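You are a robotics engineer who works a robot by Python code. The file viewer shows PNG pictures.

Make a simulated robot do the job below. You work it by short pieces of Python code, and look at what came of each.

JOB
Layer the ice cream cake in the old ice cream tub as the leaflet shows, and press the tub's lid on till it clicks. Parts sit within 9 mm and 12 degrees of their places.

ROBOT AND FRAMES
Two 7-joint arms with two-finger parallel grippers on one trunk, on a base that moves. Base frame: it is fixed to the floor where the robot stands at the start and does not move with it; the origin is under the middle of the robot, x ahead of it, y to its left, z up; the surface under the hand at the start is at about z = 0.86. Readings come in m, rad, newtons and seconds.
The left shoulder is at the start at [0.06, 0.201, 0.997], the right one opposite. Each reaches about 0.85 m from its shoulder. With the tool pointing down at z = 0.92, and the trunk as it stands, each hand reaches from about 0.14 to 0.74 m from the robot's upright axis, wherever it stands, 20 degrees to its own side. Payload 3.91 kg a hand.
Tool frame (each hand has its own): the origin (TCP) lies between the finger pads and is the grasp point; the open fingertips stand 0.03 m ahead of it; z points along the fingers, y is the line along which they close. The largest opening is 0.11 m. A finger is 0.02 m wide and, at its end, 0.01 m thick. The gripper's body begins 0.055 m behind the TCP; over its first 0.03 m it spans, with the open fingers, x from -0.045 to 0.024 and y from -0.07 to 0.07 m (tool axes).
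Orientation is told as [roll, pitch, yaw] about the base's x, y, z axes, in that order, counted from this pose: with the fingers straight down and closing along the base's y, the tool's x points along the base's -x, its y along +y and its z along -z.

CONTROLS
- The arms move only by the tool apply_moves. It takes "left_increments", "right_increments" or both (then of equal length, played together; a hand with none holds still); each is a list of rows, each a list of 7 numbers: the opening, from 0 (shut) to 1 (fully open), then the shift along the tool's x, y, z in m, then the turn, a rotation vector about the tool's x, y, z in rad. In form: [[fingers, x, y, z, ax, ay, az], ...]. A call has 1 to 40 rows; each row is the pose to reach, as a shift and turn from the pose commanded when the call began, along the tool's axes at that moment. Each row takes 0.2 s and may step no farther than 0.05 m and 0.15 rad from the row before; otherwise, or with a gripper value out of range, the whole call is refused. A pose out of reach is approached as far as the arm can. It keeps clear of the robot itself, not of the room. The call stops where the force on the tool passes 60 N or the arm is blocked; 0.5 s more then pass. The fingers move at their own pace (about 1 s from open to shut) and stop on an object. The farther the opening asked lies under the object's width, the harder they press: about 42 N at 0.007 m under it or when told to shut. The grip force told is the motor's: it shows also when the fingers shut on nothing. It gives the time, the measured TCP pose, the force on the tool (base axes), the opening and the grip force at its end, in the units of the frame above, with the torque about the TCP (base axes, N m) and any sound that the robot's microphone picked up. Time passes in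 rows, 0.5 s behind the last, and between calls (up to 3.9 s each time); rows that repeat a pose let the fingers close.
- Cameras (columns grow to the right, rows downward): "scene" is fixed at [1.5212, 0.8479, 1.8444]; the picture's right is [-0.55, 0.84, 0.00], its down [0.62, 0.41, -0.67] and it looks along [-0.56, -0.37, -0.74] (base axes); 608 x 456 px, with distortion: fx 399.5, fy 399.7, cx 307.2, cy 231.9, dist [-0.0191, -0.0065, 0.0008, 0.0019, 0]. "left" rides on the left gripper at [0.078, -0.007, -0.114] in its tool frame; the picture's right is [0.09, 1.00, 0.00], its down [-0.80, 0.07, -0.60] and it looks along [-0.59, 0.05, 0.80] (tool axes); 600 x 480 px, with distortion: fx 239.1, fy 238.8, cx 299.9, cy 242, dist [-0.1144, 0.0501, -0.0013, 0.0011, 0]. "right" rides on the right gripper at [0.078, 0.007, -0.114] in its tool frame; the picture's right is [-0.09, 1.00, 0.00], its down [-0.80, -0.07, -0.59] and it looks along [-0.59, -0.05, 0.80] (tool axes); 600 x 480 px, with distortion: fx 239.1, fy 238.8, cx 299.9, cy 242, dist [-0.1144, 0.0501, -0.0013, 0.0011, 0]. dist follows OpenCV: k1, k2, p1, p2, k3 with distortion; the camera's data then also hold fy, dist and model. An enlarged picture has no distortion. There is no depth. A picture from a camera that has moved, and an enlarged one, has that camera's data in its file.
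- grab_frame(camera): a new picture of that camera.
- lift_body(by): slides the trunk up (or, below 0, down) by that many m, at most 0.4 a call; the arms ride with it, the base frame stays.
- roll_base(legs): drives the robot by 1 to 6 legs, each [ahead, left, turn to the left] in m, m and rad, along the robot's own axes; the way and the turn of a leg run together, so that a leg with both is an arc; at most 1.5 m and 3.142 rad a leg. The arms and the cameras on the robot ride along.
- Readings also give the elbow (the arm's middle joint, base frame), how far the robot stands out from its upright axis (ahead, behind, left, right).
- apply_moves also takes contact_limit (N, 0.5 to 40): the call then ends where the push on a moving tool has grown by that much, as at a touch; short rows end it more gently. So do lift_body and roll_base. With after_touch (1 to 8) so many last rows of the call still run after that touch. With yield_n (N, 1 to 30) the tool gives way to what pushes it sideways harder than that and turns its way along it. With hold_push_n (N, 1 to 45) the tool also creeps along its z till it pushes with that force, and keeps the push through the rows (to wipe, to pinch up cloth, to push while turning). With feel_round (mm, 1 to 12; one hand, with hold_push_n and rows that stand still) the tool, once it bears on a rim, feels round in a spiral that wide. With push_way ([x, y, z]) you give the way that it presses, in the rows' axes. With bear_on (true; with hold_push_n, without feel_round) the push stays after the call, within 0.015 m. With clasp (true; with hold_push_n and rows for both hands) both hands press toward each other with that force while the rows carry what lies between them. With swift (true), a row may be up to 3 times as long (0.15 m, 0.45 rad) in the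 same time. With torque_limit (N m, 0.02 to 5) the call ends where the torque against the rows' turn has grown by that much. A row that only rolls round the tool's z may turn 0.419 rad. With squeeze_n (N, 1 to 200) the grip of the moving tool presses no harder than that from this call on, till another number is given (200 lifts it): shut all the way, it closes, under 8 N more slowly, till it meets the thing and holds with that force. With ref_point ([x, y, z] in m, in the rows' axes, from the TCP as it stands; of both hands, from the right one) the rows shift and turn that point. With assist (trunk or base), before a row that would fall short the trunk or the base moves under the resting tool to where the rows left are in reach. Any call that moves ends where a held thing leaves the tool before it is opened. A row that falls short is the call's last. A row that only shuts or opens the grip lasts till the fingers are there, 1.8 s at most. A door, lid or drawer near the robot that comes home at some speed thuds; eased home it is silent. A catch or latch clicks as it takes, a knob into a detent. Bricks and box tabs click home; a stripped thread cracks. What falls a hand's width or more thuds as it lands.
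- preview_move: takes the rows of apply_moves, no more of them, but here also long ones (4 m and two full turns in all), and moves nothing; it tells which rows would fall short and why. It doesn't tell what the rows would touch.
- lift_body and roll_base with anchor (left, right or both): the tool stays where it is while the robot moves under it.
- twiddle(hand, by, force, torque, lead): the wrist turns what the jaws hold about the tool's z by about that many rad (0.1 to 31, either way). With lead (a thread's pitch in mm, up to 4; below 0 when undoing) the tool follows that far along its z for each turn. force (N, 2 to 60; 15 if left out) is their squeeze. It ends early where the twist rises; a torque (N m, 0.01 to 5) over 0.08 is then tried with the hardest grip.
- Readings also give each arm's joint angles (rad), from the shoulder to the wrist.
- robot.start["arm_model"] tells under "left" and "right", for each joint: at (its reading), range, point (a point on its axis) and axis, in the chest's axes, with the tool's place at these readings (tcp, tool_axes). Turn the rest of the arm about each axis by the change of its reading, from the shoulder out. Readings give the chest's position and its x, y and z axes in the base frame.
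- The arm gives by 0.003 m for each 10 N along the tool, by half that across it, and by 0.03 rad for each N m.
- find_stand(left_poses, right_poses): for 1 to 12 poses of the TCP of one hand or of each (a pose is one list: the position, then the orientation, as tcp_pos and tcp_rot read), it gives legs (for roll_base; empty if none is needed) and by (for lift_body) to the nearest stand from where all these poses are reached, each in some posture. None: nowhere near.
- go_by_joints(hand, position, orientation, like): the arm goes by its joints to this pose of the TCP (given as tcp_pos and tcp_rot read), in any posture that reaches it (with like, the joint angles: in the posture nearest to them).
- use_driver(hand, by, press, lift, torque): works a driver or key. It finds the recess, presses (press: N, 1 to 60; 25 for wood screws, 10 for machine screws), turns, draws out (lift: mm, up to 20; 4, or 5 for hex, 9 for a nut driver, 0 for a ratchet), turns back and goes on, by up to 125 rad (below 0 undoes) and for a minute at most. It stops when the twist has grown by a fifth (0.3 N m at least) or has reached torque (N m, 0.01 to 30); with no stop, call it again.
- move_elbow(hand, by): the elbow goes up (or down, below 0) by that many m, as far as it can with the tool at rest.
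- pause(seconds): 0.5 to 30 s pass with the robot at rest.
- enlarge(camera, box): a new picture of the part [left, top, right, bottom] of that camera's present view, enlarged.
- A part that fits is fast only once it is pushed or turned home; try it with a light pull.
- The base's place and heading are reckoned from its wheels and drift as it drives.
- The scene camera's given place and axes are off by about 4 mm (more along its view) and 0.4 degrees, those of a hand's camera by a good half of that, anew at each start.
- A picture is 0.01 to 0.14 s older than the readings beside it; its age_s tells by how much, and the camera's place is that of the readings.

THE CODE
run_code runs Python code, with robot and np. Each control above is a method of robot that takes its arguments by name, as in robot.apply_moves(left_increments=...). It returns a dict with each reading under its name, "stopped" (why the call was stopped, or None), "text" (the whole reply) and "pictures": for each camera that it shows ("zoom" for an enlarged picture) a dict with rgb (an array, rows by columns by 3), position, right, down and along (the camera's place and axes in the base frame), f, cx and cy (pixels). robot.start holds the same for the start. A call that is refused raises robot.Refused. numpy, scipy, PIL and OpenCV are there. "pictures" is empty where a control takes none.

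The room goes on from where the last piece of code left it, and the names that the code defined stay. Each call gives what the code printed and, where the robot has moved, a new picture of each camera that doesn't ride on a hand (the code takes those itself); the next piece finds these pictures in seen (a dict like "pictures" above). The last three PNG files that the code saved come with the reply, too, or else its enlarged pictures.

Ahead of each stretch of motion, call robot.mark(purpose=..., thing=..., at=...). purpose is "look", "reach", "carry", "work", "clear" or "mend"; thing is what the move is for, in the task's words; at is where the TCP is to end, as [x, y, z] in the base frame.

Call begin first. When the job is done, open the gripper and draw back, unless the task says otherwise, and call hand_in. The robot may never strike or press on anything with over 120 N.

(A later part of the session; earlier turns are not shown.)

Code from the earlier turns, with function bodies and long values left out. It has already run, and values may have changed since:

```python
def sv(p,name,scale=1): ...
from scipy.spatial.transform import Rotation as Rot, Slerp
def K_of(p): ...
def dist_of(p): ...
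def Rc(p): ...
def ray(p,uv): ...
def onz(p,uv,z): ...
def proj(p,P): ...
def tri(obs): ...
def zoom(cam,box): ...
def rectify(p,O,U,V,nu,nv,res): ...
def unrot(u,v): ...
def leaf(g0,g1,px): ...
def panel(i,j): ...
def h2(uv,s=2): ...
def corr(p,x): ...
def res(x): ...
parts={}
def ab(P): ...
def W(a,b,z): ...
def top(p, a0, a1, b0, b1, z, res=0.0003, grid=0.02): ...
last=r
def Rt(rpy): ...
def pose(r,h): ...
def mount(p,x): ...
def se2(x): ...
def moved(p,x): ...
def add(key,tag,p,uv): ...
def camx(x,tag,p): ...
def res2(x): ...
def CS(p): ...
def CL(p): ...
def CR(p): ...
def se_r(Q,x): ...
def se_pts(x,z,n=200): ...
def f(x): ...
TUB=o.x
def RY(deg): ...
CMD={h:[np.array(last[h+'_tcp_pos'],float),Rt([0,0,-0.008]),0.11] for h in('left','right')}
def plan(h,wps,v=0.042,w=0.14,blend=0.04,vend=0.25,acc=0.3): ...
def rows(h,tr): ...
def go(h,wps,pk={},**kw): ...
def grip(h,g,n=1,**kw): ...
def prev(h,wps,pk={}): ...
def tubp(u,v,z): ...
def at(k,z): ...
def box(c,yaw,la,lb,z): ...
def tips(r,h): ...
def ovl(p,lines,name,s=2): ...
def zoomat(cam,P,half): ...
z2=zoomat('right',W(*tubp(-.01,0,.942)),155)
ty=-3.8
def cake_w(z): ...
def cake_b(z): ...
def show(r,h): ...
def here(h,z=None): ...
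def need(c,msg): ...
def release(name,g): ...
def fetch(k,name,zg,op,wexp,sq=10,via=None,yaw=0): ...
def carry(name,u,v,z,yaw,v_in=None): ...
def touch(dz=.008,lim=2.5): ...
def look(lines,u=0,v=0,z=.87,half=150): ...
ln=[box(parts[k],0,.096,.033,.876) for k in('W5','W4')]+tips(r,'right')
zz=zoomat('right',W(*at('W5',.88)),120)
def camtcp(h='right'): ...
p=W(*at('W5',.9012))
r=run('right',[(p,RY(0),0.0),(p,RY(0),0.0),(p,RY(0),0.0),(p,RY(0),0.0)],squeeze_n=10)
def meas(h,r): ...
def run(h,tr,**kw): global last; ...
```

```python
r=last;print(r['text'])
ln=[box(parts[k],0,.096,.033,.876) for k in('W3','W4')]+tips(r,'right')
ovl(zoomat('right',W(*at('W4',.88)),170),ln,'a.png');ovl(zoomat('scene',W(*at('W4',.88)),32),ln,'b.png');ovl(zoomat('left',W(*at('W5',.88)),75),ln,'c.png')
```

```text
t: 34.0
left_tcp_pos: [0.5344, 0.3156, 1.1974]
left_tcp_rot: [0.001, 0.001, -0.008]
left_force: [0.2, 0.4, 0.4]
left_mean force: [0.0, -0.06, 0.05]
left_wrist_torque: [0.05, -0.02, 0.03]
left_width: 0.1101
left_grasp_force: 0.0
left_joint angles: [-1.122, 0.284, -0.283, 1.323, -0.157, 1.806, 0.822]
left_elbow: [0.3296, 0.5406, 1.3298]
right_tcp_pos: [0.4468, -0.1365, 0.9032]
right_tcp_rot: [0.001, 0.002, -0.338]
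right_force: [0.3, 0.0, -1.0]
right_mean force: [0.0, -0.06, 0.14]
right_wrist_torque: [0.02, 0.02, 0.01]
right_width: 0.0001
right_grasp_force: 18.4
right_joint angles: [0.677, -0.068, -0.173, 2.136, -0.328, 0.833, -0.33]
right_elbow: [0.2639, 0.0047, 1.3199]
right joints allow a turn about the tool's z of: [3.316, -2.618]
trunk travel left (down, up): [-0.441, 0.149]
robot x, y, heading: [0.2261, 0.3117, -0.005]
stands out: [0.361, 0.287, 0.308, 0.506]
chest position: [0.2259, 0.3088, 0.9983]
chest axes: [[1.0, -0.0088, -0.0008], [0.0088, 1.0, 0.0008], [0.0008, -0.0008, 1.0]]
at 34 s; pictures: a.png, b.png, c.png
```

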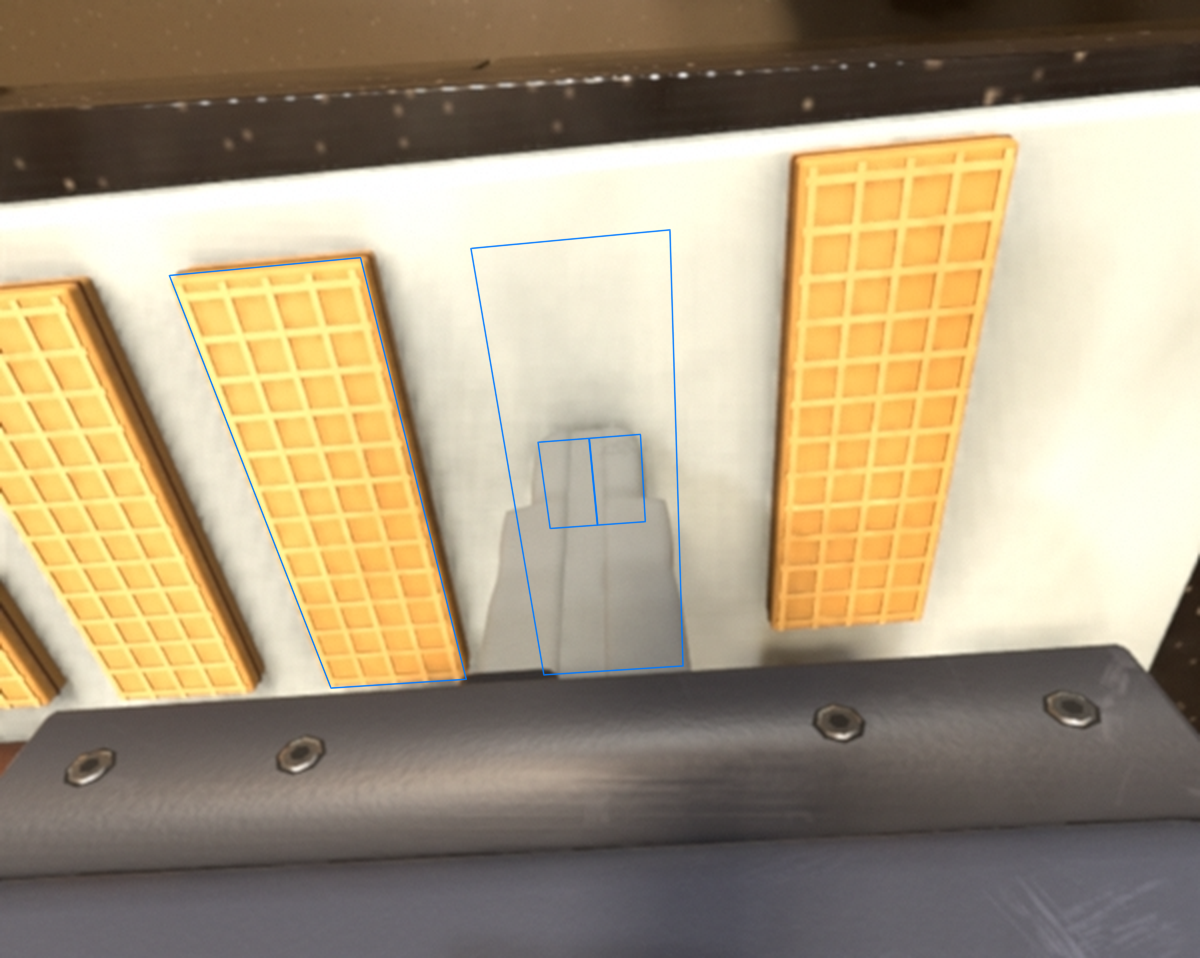

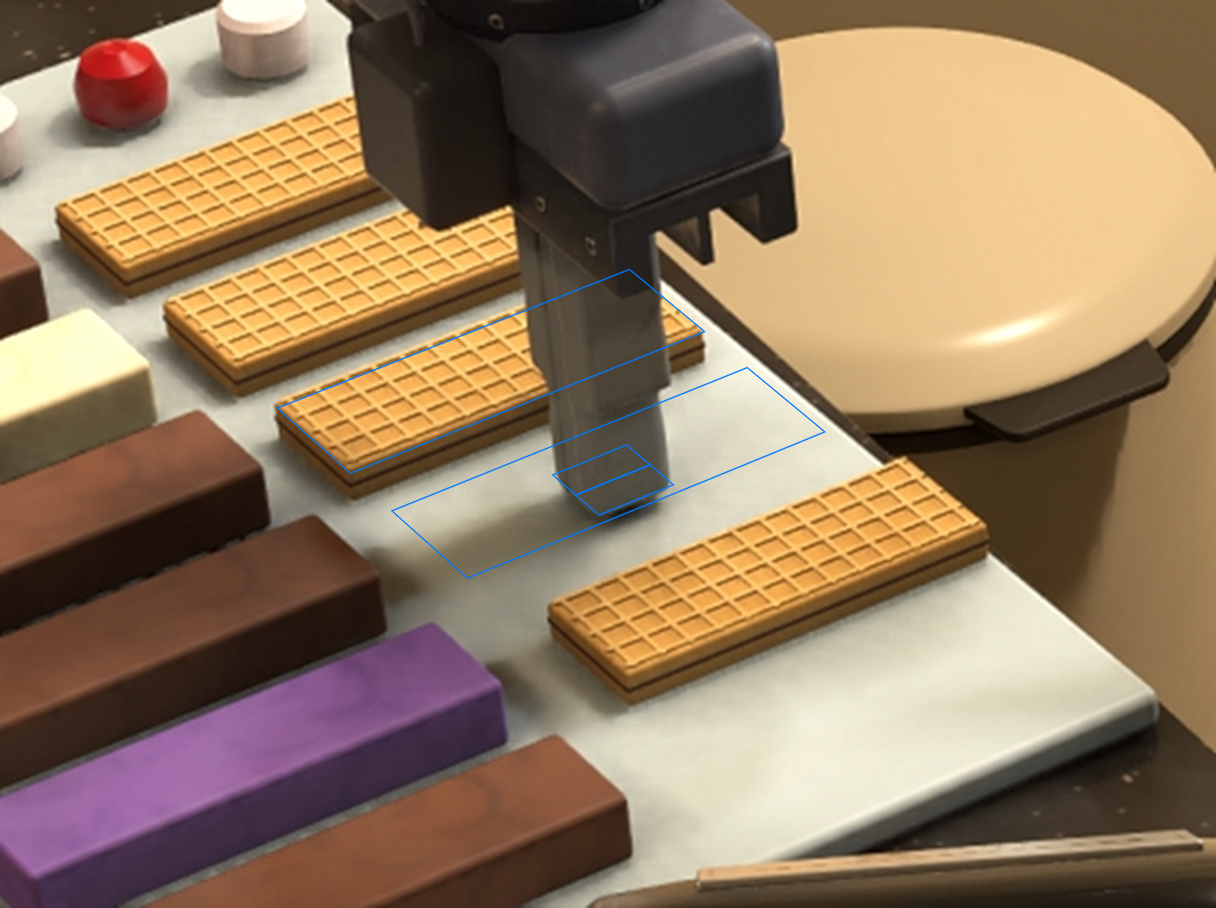

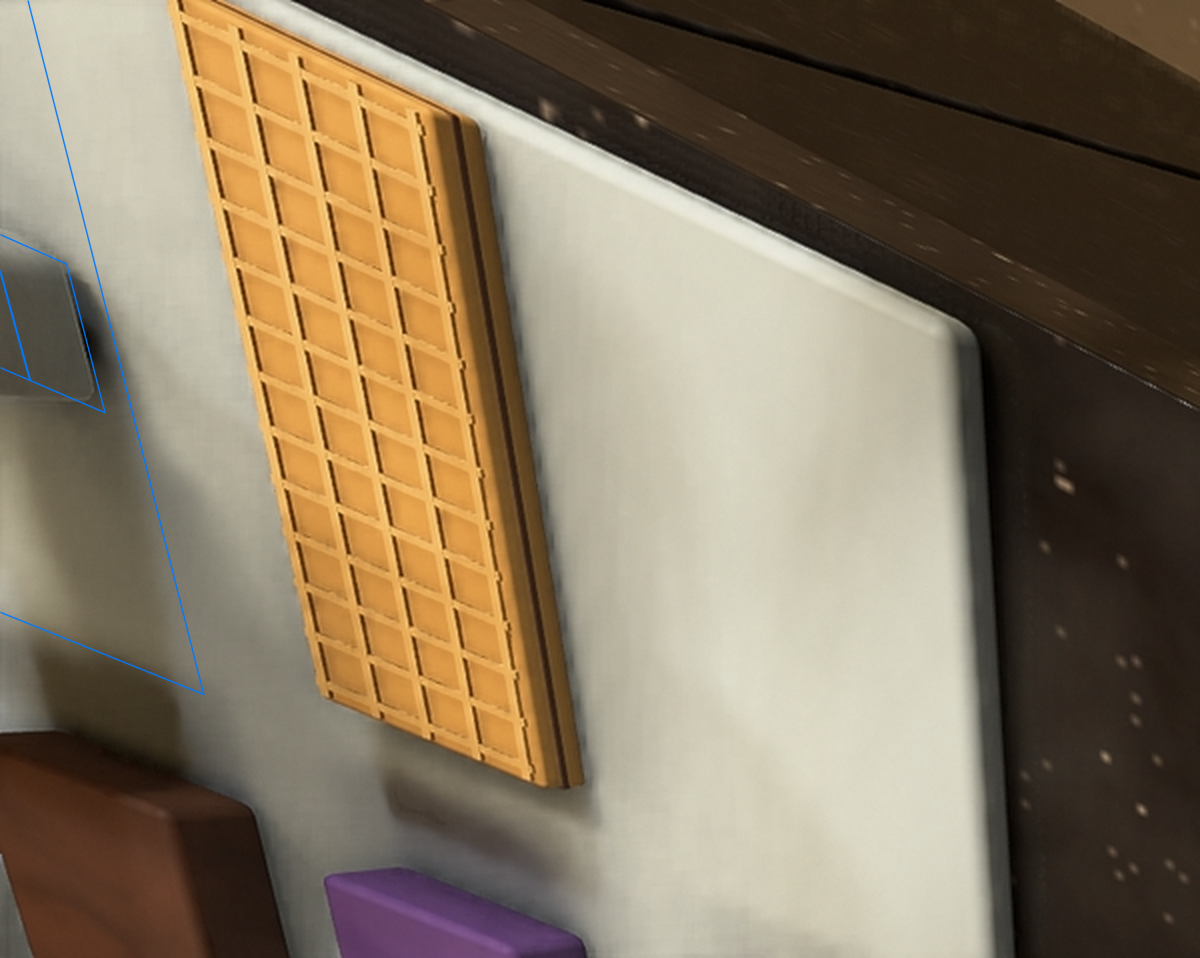

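```python
za=zoomat('right',W(*at('W4',.88)),170);zs=zoomat('scene',W(*at('W4',.88)),32)
C=np.array([ab(tri([(za,h2(a_)),(zs,h2(b_))])[0]) for a_,b_ in zip([(797,165),(1018,145),(923,620),(777,632)],[(905,457),(988,524),(629,675),(548,606)])]);print(C)
d=(C[2]+C[3]-C[0]-C[1])/2;yw=np.degrees(np.arctan2(d[1],d[0]));print(C.mean(0),yw,np.linalg.norm(d))
parts['W4']=C.mean(0)
print('floor edge',ab(onz(z2,h2([(560,222),(590,637)]),.867)))
wp=[(here('right',.935),None,None),((here('right',.96)+at('W4',.96))/2,yw+45,.11),(at('W4',.94),yw+90,.11),(at('W4',.918),yw+90,.11)]
prev('right',wp+[(at('W4',.90),None,None)])
robot.mark(purpose='mend',thing='wafer',at=W(*at('W4',.9015)).tolist())
r=go('right',wp,pk=dict(blend=.018))
ln=[box(parts['W4'],yw,.096,.033,.876)]+tips(r,'right')
ovl(zoomat('right',W(*at('W4',.88)),170),ln,'a.png');ovl(zoomat('scene',W(*at('W4',.89)),32),ln,'b.png');ovl(zoomat('scene',W(*tubp(0,0,.92)),42),cake_w(.871)+[se_pts(TUB,TUB[6])],'c.png');
```

```text
[[0.4113 0.0552 0.8766]
 [0.4114 0.089  0.8768]
 [0.5064 0.0889 0.8763]
 [0.507  0.0563 0.8766]]
[0.459  0.0723 0.8766] 0.2998601495025029 0.09532590249615407
floor edge [[0.6797 0.3485 0.867 ]
 [0.8042 0.351  0.867 ]]
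17 every row is in reach
t=37.8 right abz [0.4616 0.0719 0.9181] err [ 2.6 -0.4  0.1] [0.005 0.008 0.001] F [1.8, 0.6, -1.0] w 0.1096 g 0.1
at 38 s; pictures: scene, a.png, b.png, c.png
```

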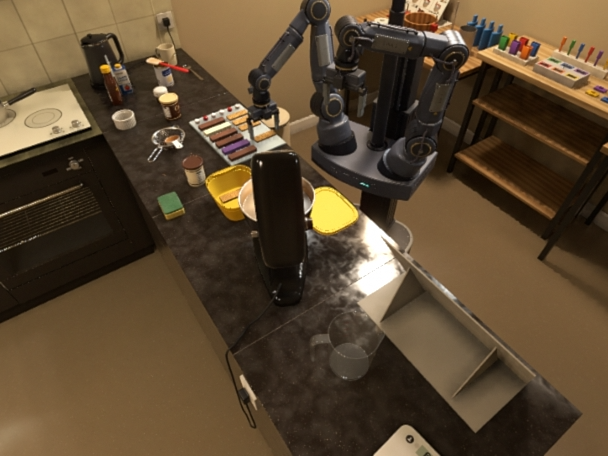

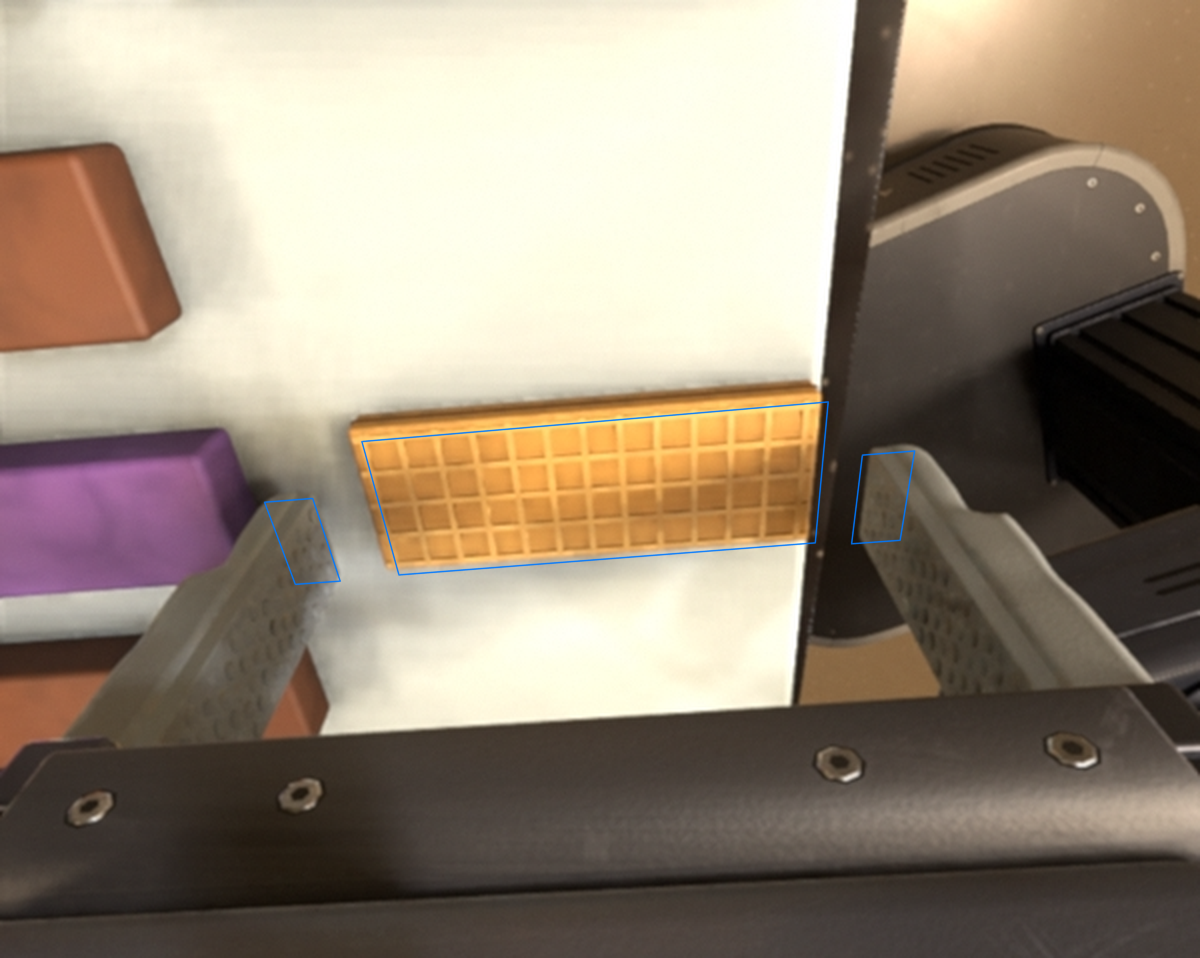

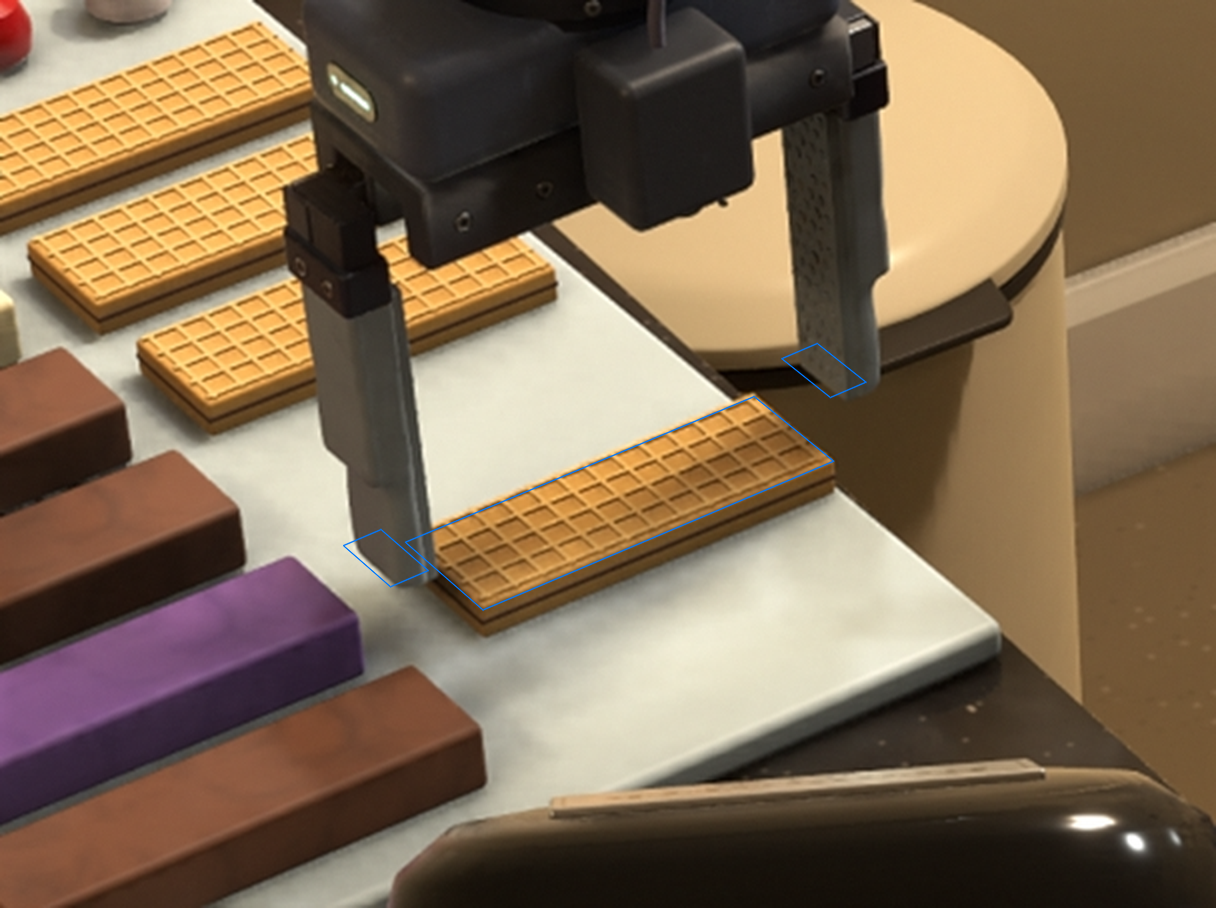

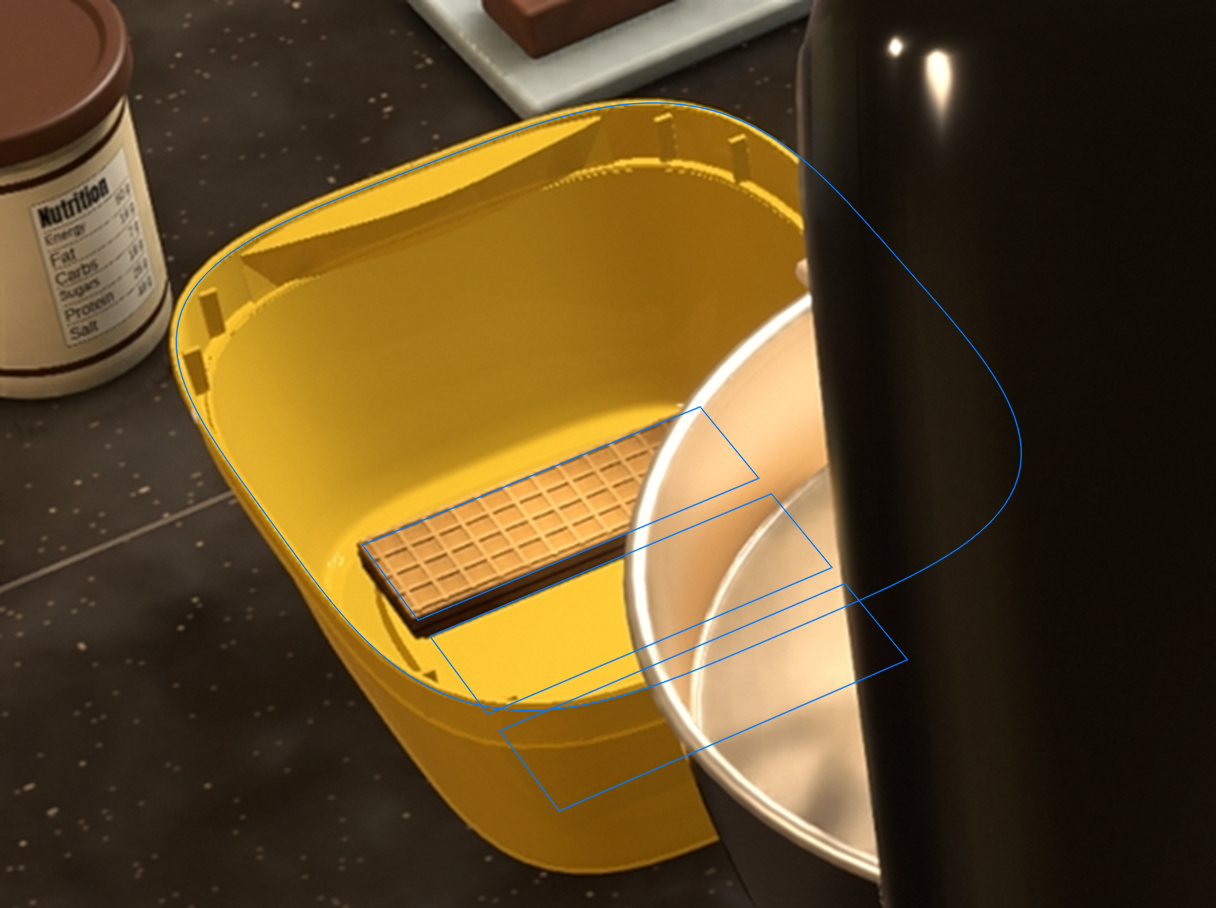

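```python
KP=.15
def run(h,tr,**kw):
    global last
    p0=CMD[h][0].copy()
    r=robot.apply_moves(**{h+'_increments':rows(h,tr)},**kw);last=r
    CMD[h]=list(tr[-1]);m=meas(h,r)
    if r['stopped']:
        P=np.array([p0]+[t[0] for t in tr]);best=None
        for i in range(len(tr)):
            d=P[i+1]-P[i];t=np.clip((m-P[i])@d/(d@d+1e-12),0,1);q=P[i]+t*d
            if best is None or np.linalg.norm(q-m)<best[0]: best=(np.linalg.norm(q-m),q,i)
        CMD[h]=[best[1],tr[best[2]][1],tr[best[2]][2]]
    e=Rot.from_matrix(pose(r,h)[1]@CMD[h][1].T).as_rotvec()
    extra=[l for l in r['text'].split('\n') if not any(l.startswith(k) for k in('t:','left_','right_','trunk tr','robot x','stands','chest','right joints','left joints','stopped'))]
    print(f"t={r['t']} {h} abz",ab(m),'err',(1000*(ab(m)-ab(CMD[h][0]))).round(1),e.round(3),'F',r.get(h+'_mean force',r[h+'_force']),'w',r[h+'_width'],'g',r[h+'_grasp_force'],(r['stopped'] or '')[:90],extra or '')
    if not r['stopped'] and np.linalg.norm(r[h+'_force'])<3:
        CMD[h][0]=CMD[h][0]+np.array([KP,KP,.3])*(m-CMD[h][0]);CMD[h][1]=Rot.from_rotvec(.05*e).as_matrix()@CMD[h][1]
    return r
r=go('right',[(here('right',.9008),None,None)],contact_limit=4)
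r=grip('right',0.0,squeeze_n=8)
need(abs(r['right_width']-.096)<.004,'w')
r=carry('wafer',0,0,.925,ty+90)
look(cake_w(.871)+tips(r,'right'),v=0,half=170)
```

```text
t=39.0 right abz [0.4609 0.0719 0.9008] err [ 1.  -0.3 -0. ] [0.004 0.007 0.001] F [0.4, 0.7, 0.2] w 0.1096 g 0.1  
t=40.4 right abz [0.4608 0.0725 0.9009] err [0.8 0.3 0.1] [0.003 0.003 0.003] F [0.17, -0.05, 0.16] w 0.0954 g 7.0  
t=44.2 right abz [0.7443 0.3439 0.925 ] err [ 0.7 -0.1  0. ] [0.002 0.    0.006] F [0.3, -0.7, -0.1] w 0.0954 g 7.7
at 44 s; pictures: scene, a.png, b.png
```

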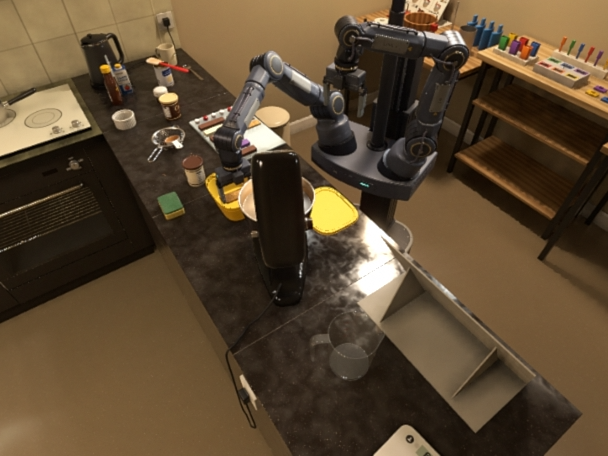

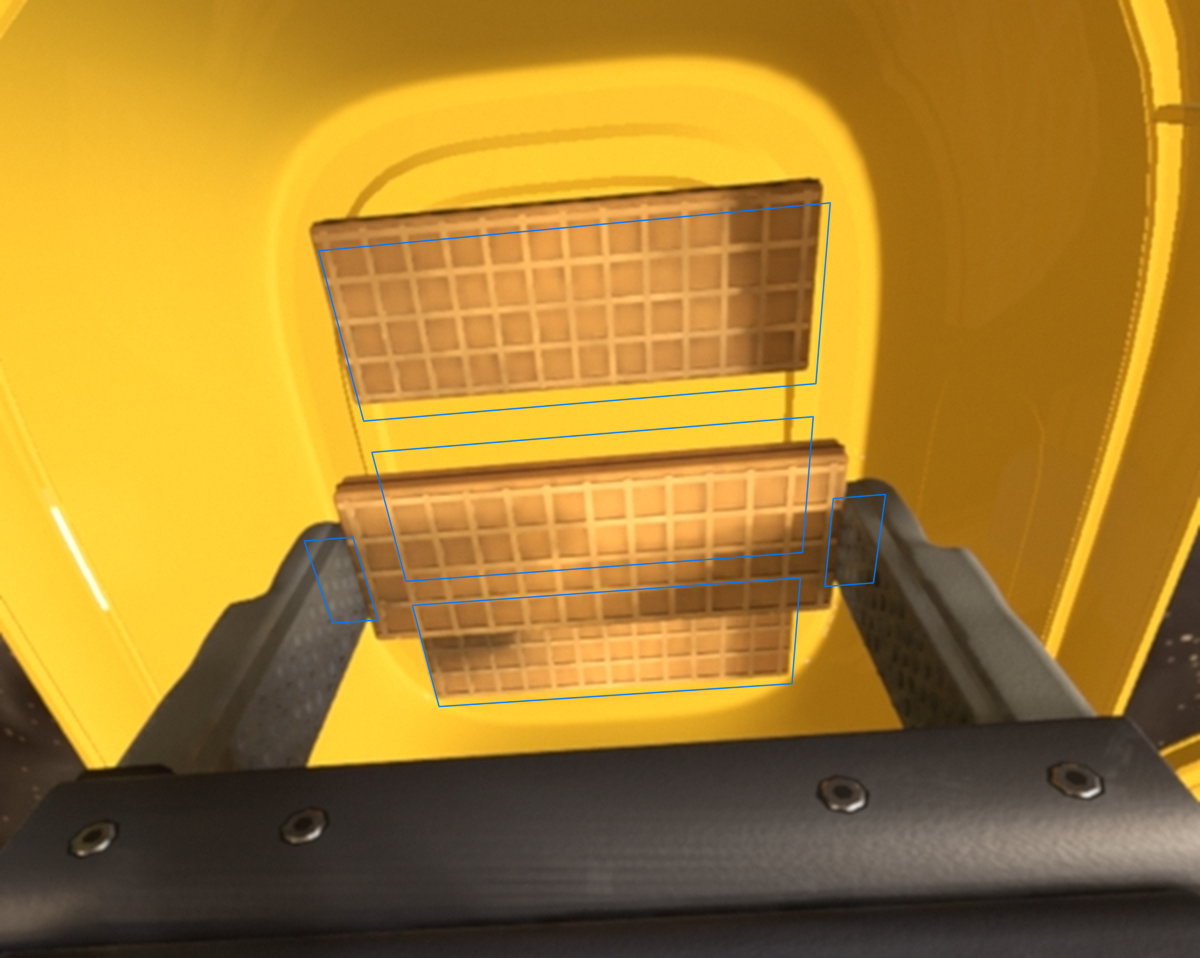

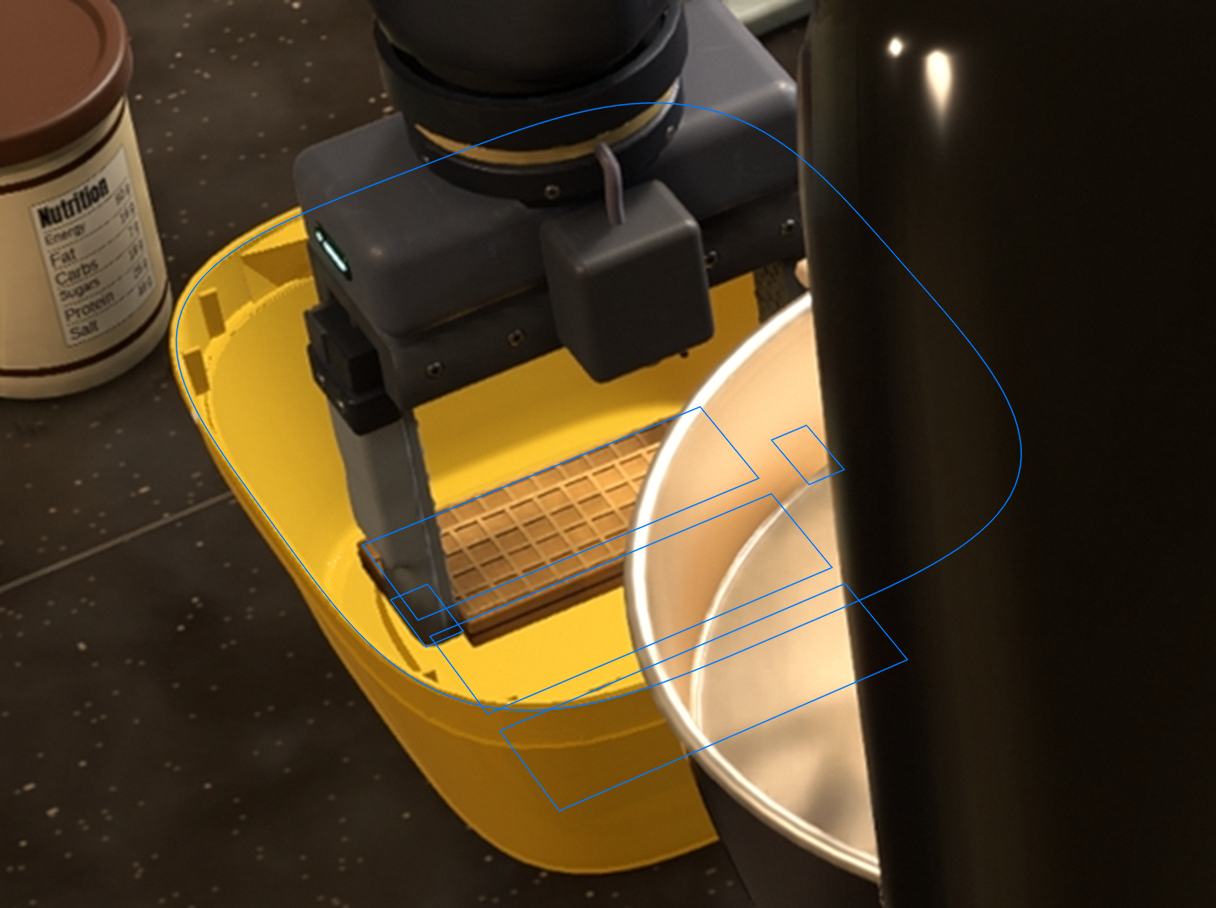

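```python
r=go('right',[(tubp(0,0,.892),None,None)],pk=dict(v=.0045,vend=.12),contact_limit=2.5)
need(here('right')[2]<.8985,'early touch')
release('wafer',.0995)
ovl(zoomat('right',W(*tubp(0,0,.87)),170),cake_w(.871),'c.png')
DIM={'W':(.096,.033,.876),'B':(.116,.030,.884),'M':(.02,.02,.883),'C':(.02,.02,.877)}
def hover(k,name,zg,op,via=None,yaw=0,zh=.928):
    robot.mark(purpose='reach',thing=name,at=W(*at(k,zg)).tolist())
    up=here('right',1.02) if via is None else via
    w=[(here('right',here('right')[2]+.03),None,None)] if via is not None else []
    r=go('right',w+[(up,None,None),(at(k,.99),yaw,op),(at(k,zh),yaw,None)],pk=dict(blend=[.01]*len(w)+[.03,.045]))
    la,lb,z=DIM[k[0]];ln=[box(parts[k],0,la,lb,z)]+tips(r,'right')
    ovl(zoomat('right',W(*at(k,.88)),150),ln,'a.png',1);ovl(zoomat('scene',W(*at(k,.89)),32),ln,'b.png',1)
    return r
def take(k,zg,wexp,sq,yaw=0,n=4):
    tr=plan('right',[(at(k,zg),yaw,None)],vend=.15)
    r=run('right',tr+[tr[-1]]+[(tr[-1][0],tr[-1][1],0.0)]*n,squeeze_n=sq)
    need(abs(r['right_width']-wexp)<.004 and r['right_grasp_force']>sq*.5,'width');return r
hover('B6','chocolate ice cream bar',.9025,.042)
```

```text
t=47.1 right abz [0.7438 0.3434 0.8951] err [ 0.2 -0.6 -0. ] [ 0.002  0.003 -0.001] F [0.7, -1.0, -0.2] w 0.0954 g 7.4 stopped in row 12 (right hand): the force on the tool changed by as much as was asked; the 
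t=47.7 right abz [0.7438 0.343  0.8952] err [ 0.2 -1.   0.1] [ 0.003  0.005 -0.001] F [-0.17, -0.18, 0.03] w 0.0995 g 0.1  
t=52.2 right abz [0.5922 0.1225 0.926 ] err [-2.2  0.2 -2. ] [ 0.001  0.003 -0.002] F [-0.1, -0.3, -0.7] w 0.0473 g 0.1
at 52 s; pictures: scene, c.png, a.png, b.png
```

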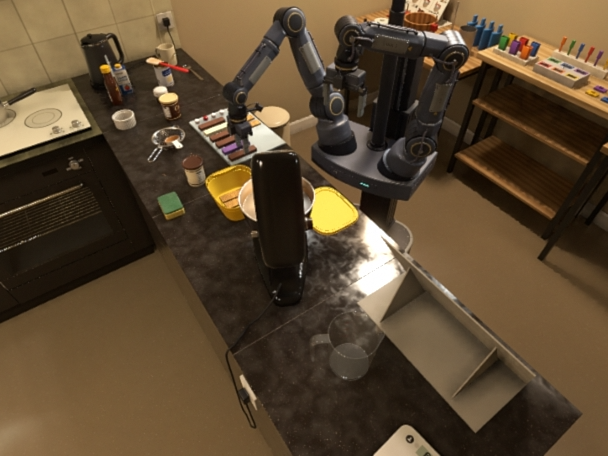

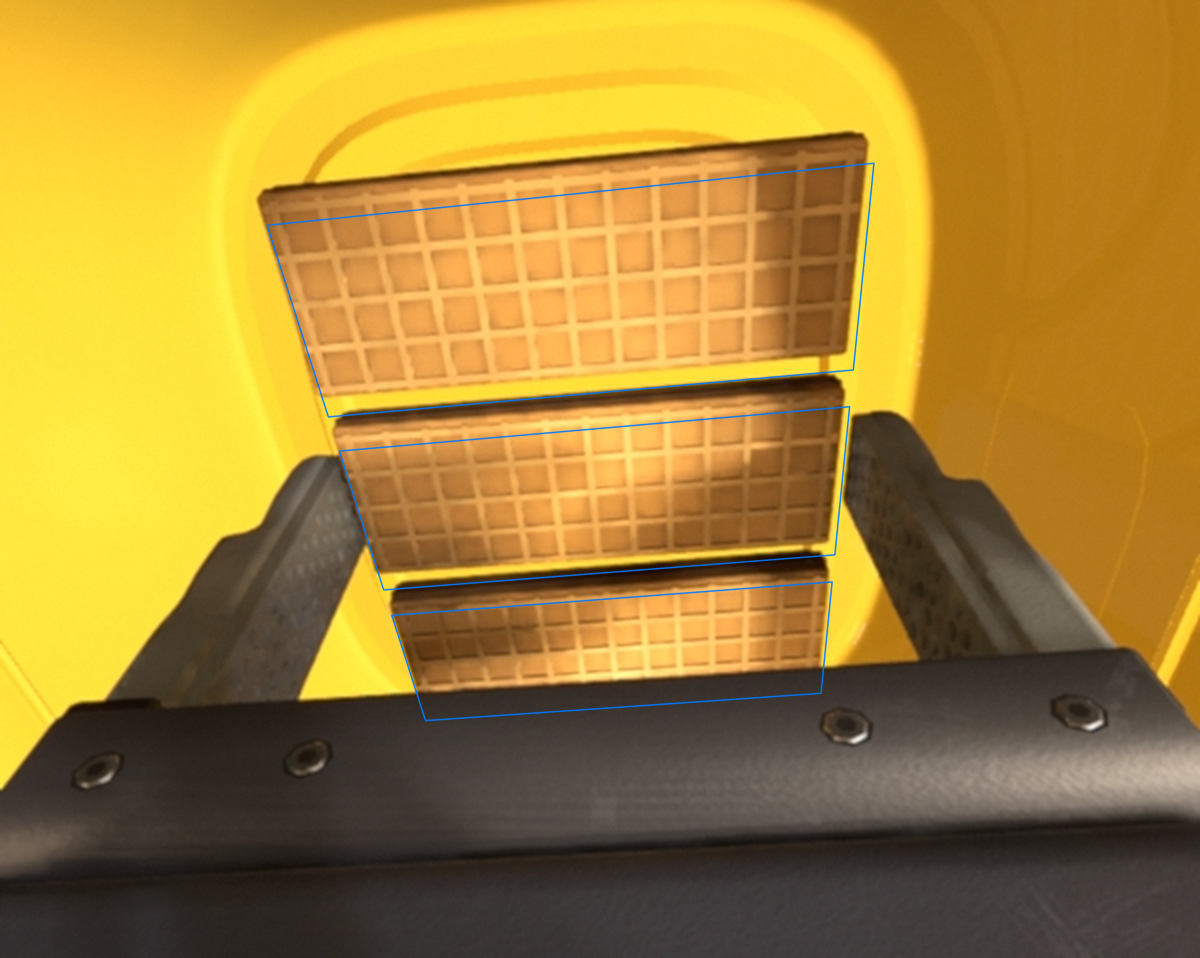

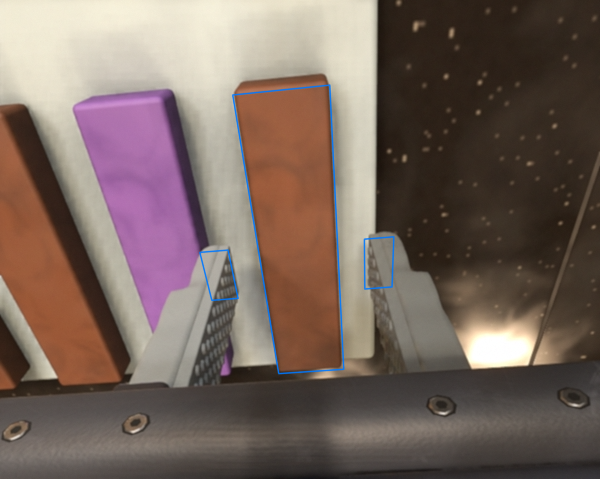

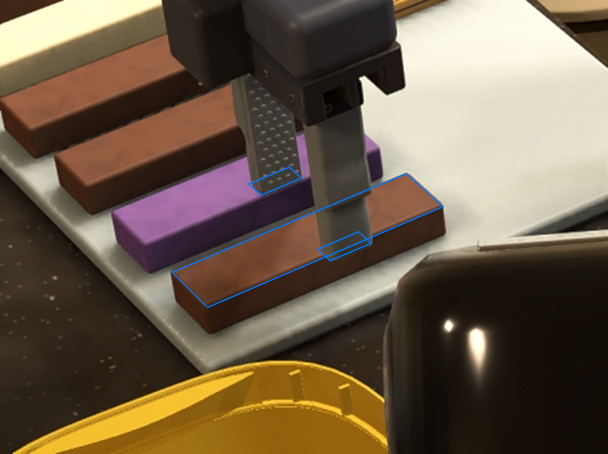

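```python
CMD['right'][0][2]-=.0006
take('B6',.9025,.030,10)
carry('chocolate ice cream bar',.0355,0,.909,ty+90)
r=touch()
look(cake_b(.886),z=.88,half=170)
```

```text
t=54.9 right abz [0.5937 0.1226 0.9024] err [-0.7  0.3 -0.1] [-0.     0.005 -0.004] F [0.2, -0.21, 0.01] w 0.0291 g 10.6  
t=59.2 right abz [0.7803 0.3405 0.9087] err [ 1.3 -1.2 -0.3] [-0.002  0.001  0.002] F [-0.9, -0.2, 0.9] w 0.0291 g 10.4  
t=60.9 right abz [0.7788 0.341  0.9034] err [-0.4 -0.5 -0. ] [-0.002  0.001  0.002] F [1.2, 0.5, 1.0] w 0.0291 g 10.4 stopped in row 5 (right hand): the force on the tool changed by as much as was asked; the
at 61 s; pictures: scene, a.png, b.png
```

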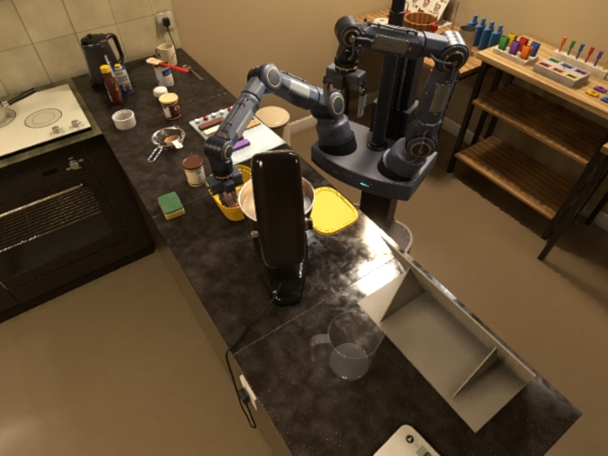

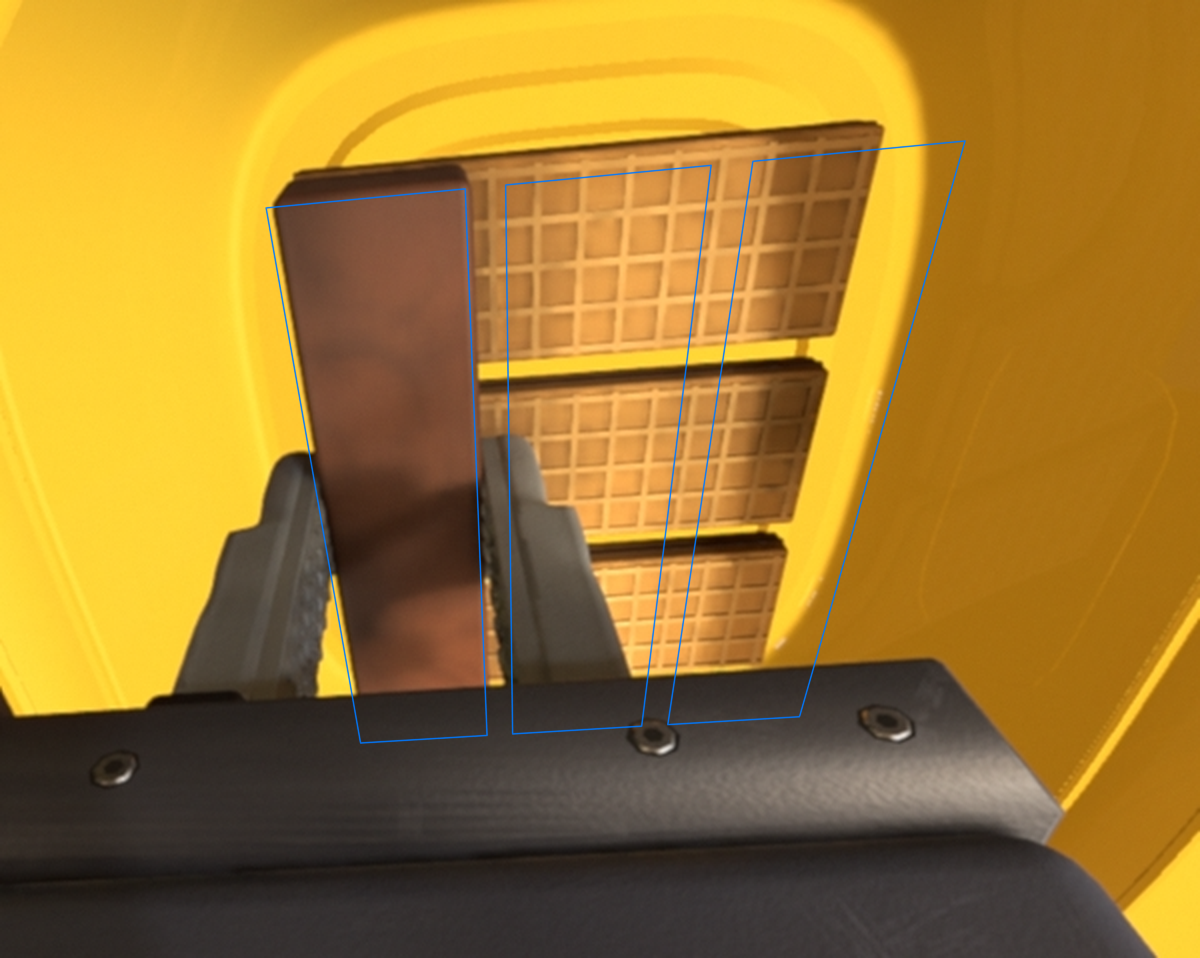

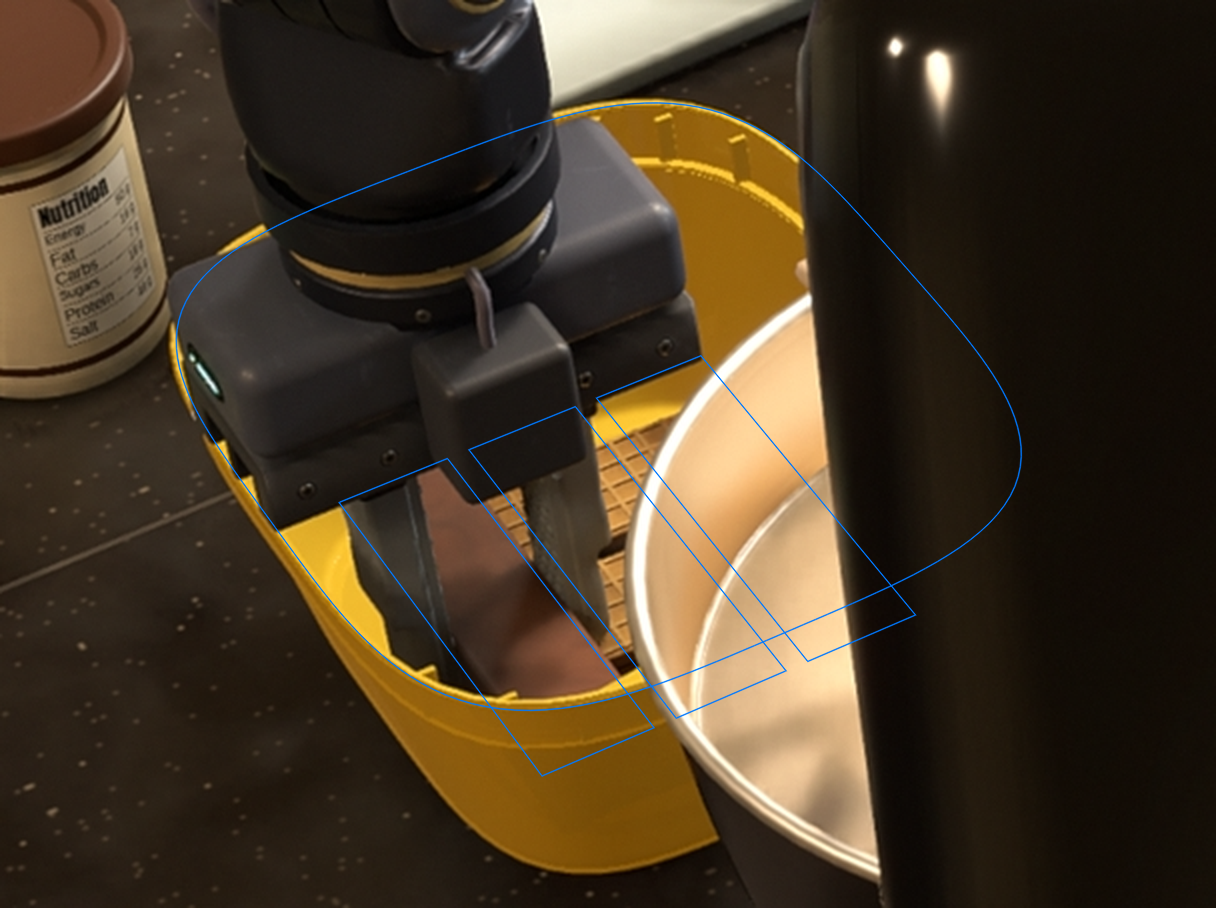

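```python
def touch(dz=.008,lim=2.5):
    q=here('right');q[2]-=dz
    r=go('right',[(q,None,None)],pk=dict(v=.002,acc=1,vend=1),contact_limit=lim)
    if r['stopped']: CMD['right'][0][2]-=.0007
    return r
CMD['right'][0][2]-=.0007
release('chocolate ice cream bar',.035)
hover('B4','chocolate ice cream bar',.9025,.041)
ovl(zoomat('scene',W(*tubp(0,0,.92)),42),cake_b(.886)+[se_pts(TUB,TUB[6])],'c.png',1);
```

```text
t=61.6 right abz [0.7787 0.3411 0.9035] err [-0.5 -0.4  0.7] [-0.001  0.003  0.002] F [-0.17, 0.13, 0.22] w 0.0355 g 0.2  
t=65.6 right abz [0.5929 0.0184 0.9294] err [-1.   0.3  1.4] [ 0.003  0.002 -0.002] F [-0.5, -0.9, -0.5] w 0.0413 g 0.0
at 66 s; pictures: scene, a.png, b.png, c.png
```

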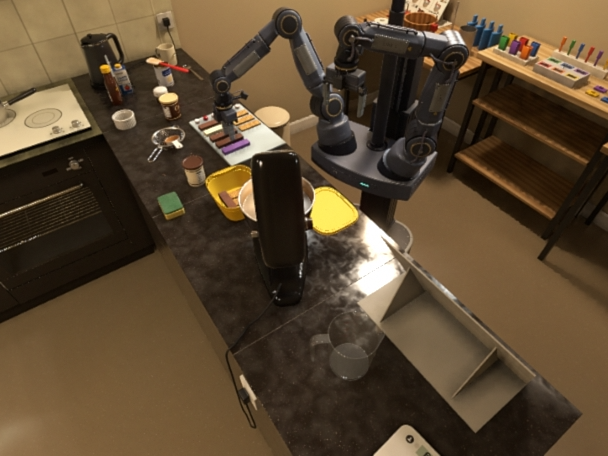

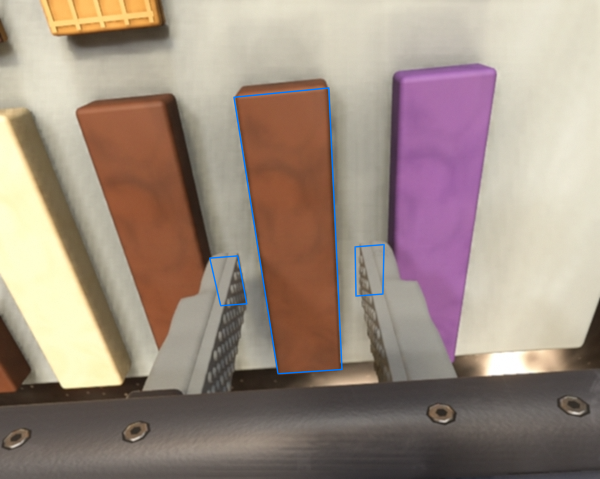

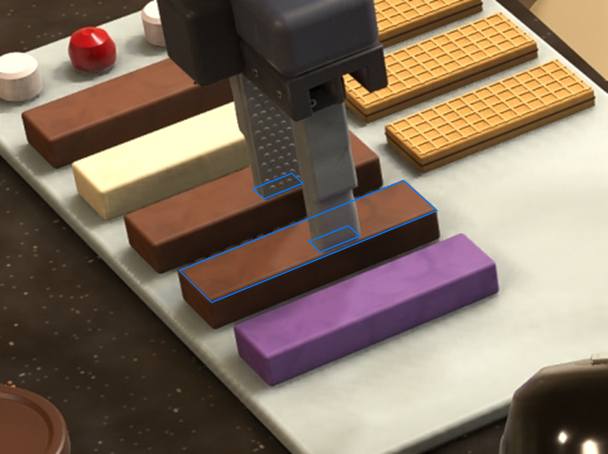

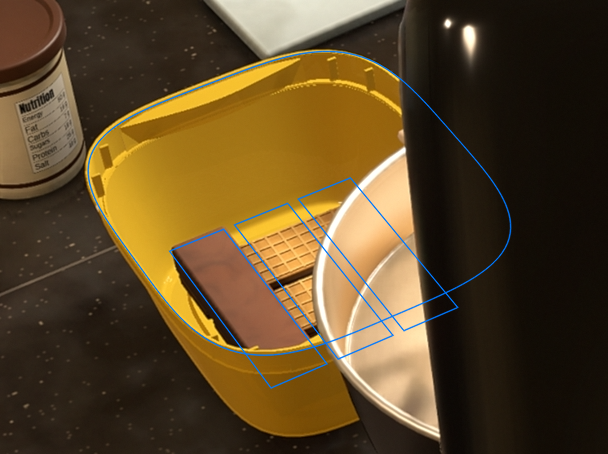

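```python
take('B4',.9025,.029,10)
carry('chocolate ice cream bar',-.0355,0,.907,ty+90)
r=touch()
look(cake_b(.886),z=.88,half=170)
```

```text
t=68.5 right abz [0.5935 0.0177 0.9054] err [-0.4 -0.4  2.9] [-0.001  0.001 -0.001] F [-0.08, 0.0, -0.18] w 0.0293 g 10.9  
t=72.6 right abz [0.7086 0.3457 0.9071] err [ 0.4 -0.6  0.1] [ 0.001  0.006 -0.002] F [-0.1, -0.4, -0.3] w 0.0294 g 10.7  
t=74.0 right abz [0.7079 0.3437 0.9044] err [-0.3 -2.6 -0. ] [ 0.001  0.004 -0.002] F [0.2, 0.0, 0.9] w 0.0293 g 11.1 stopped in row 5 (right hand): the force on the tool changed by as much as was asked; the
at 74 s; pictures: scene, a.png, b.png
```

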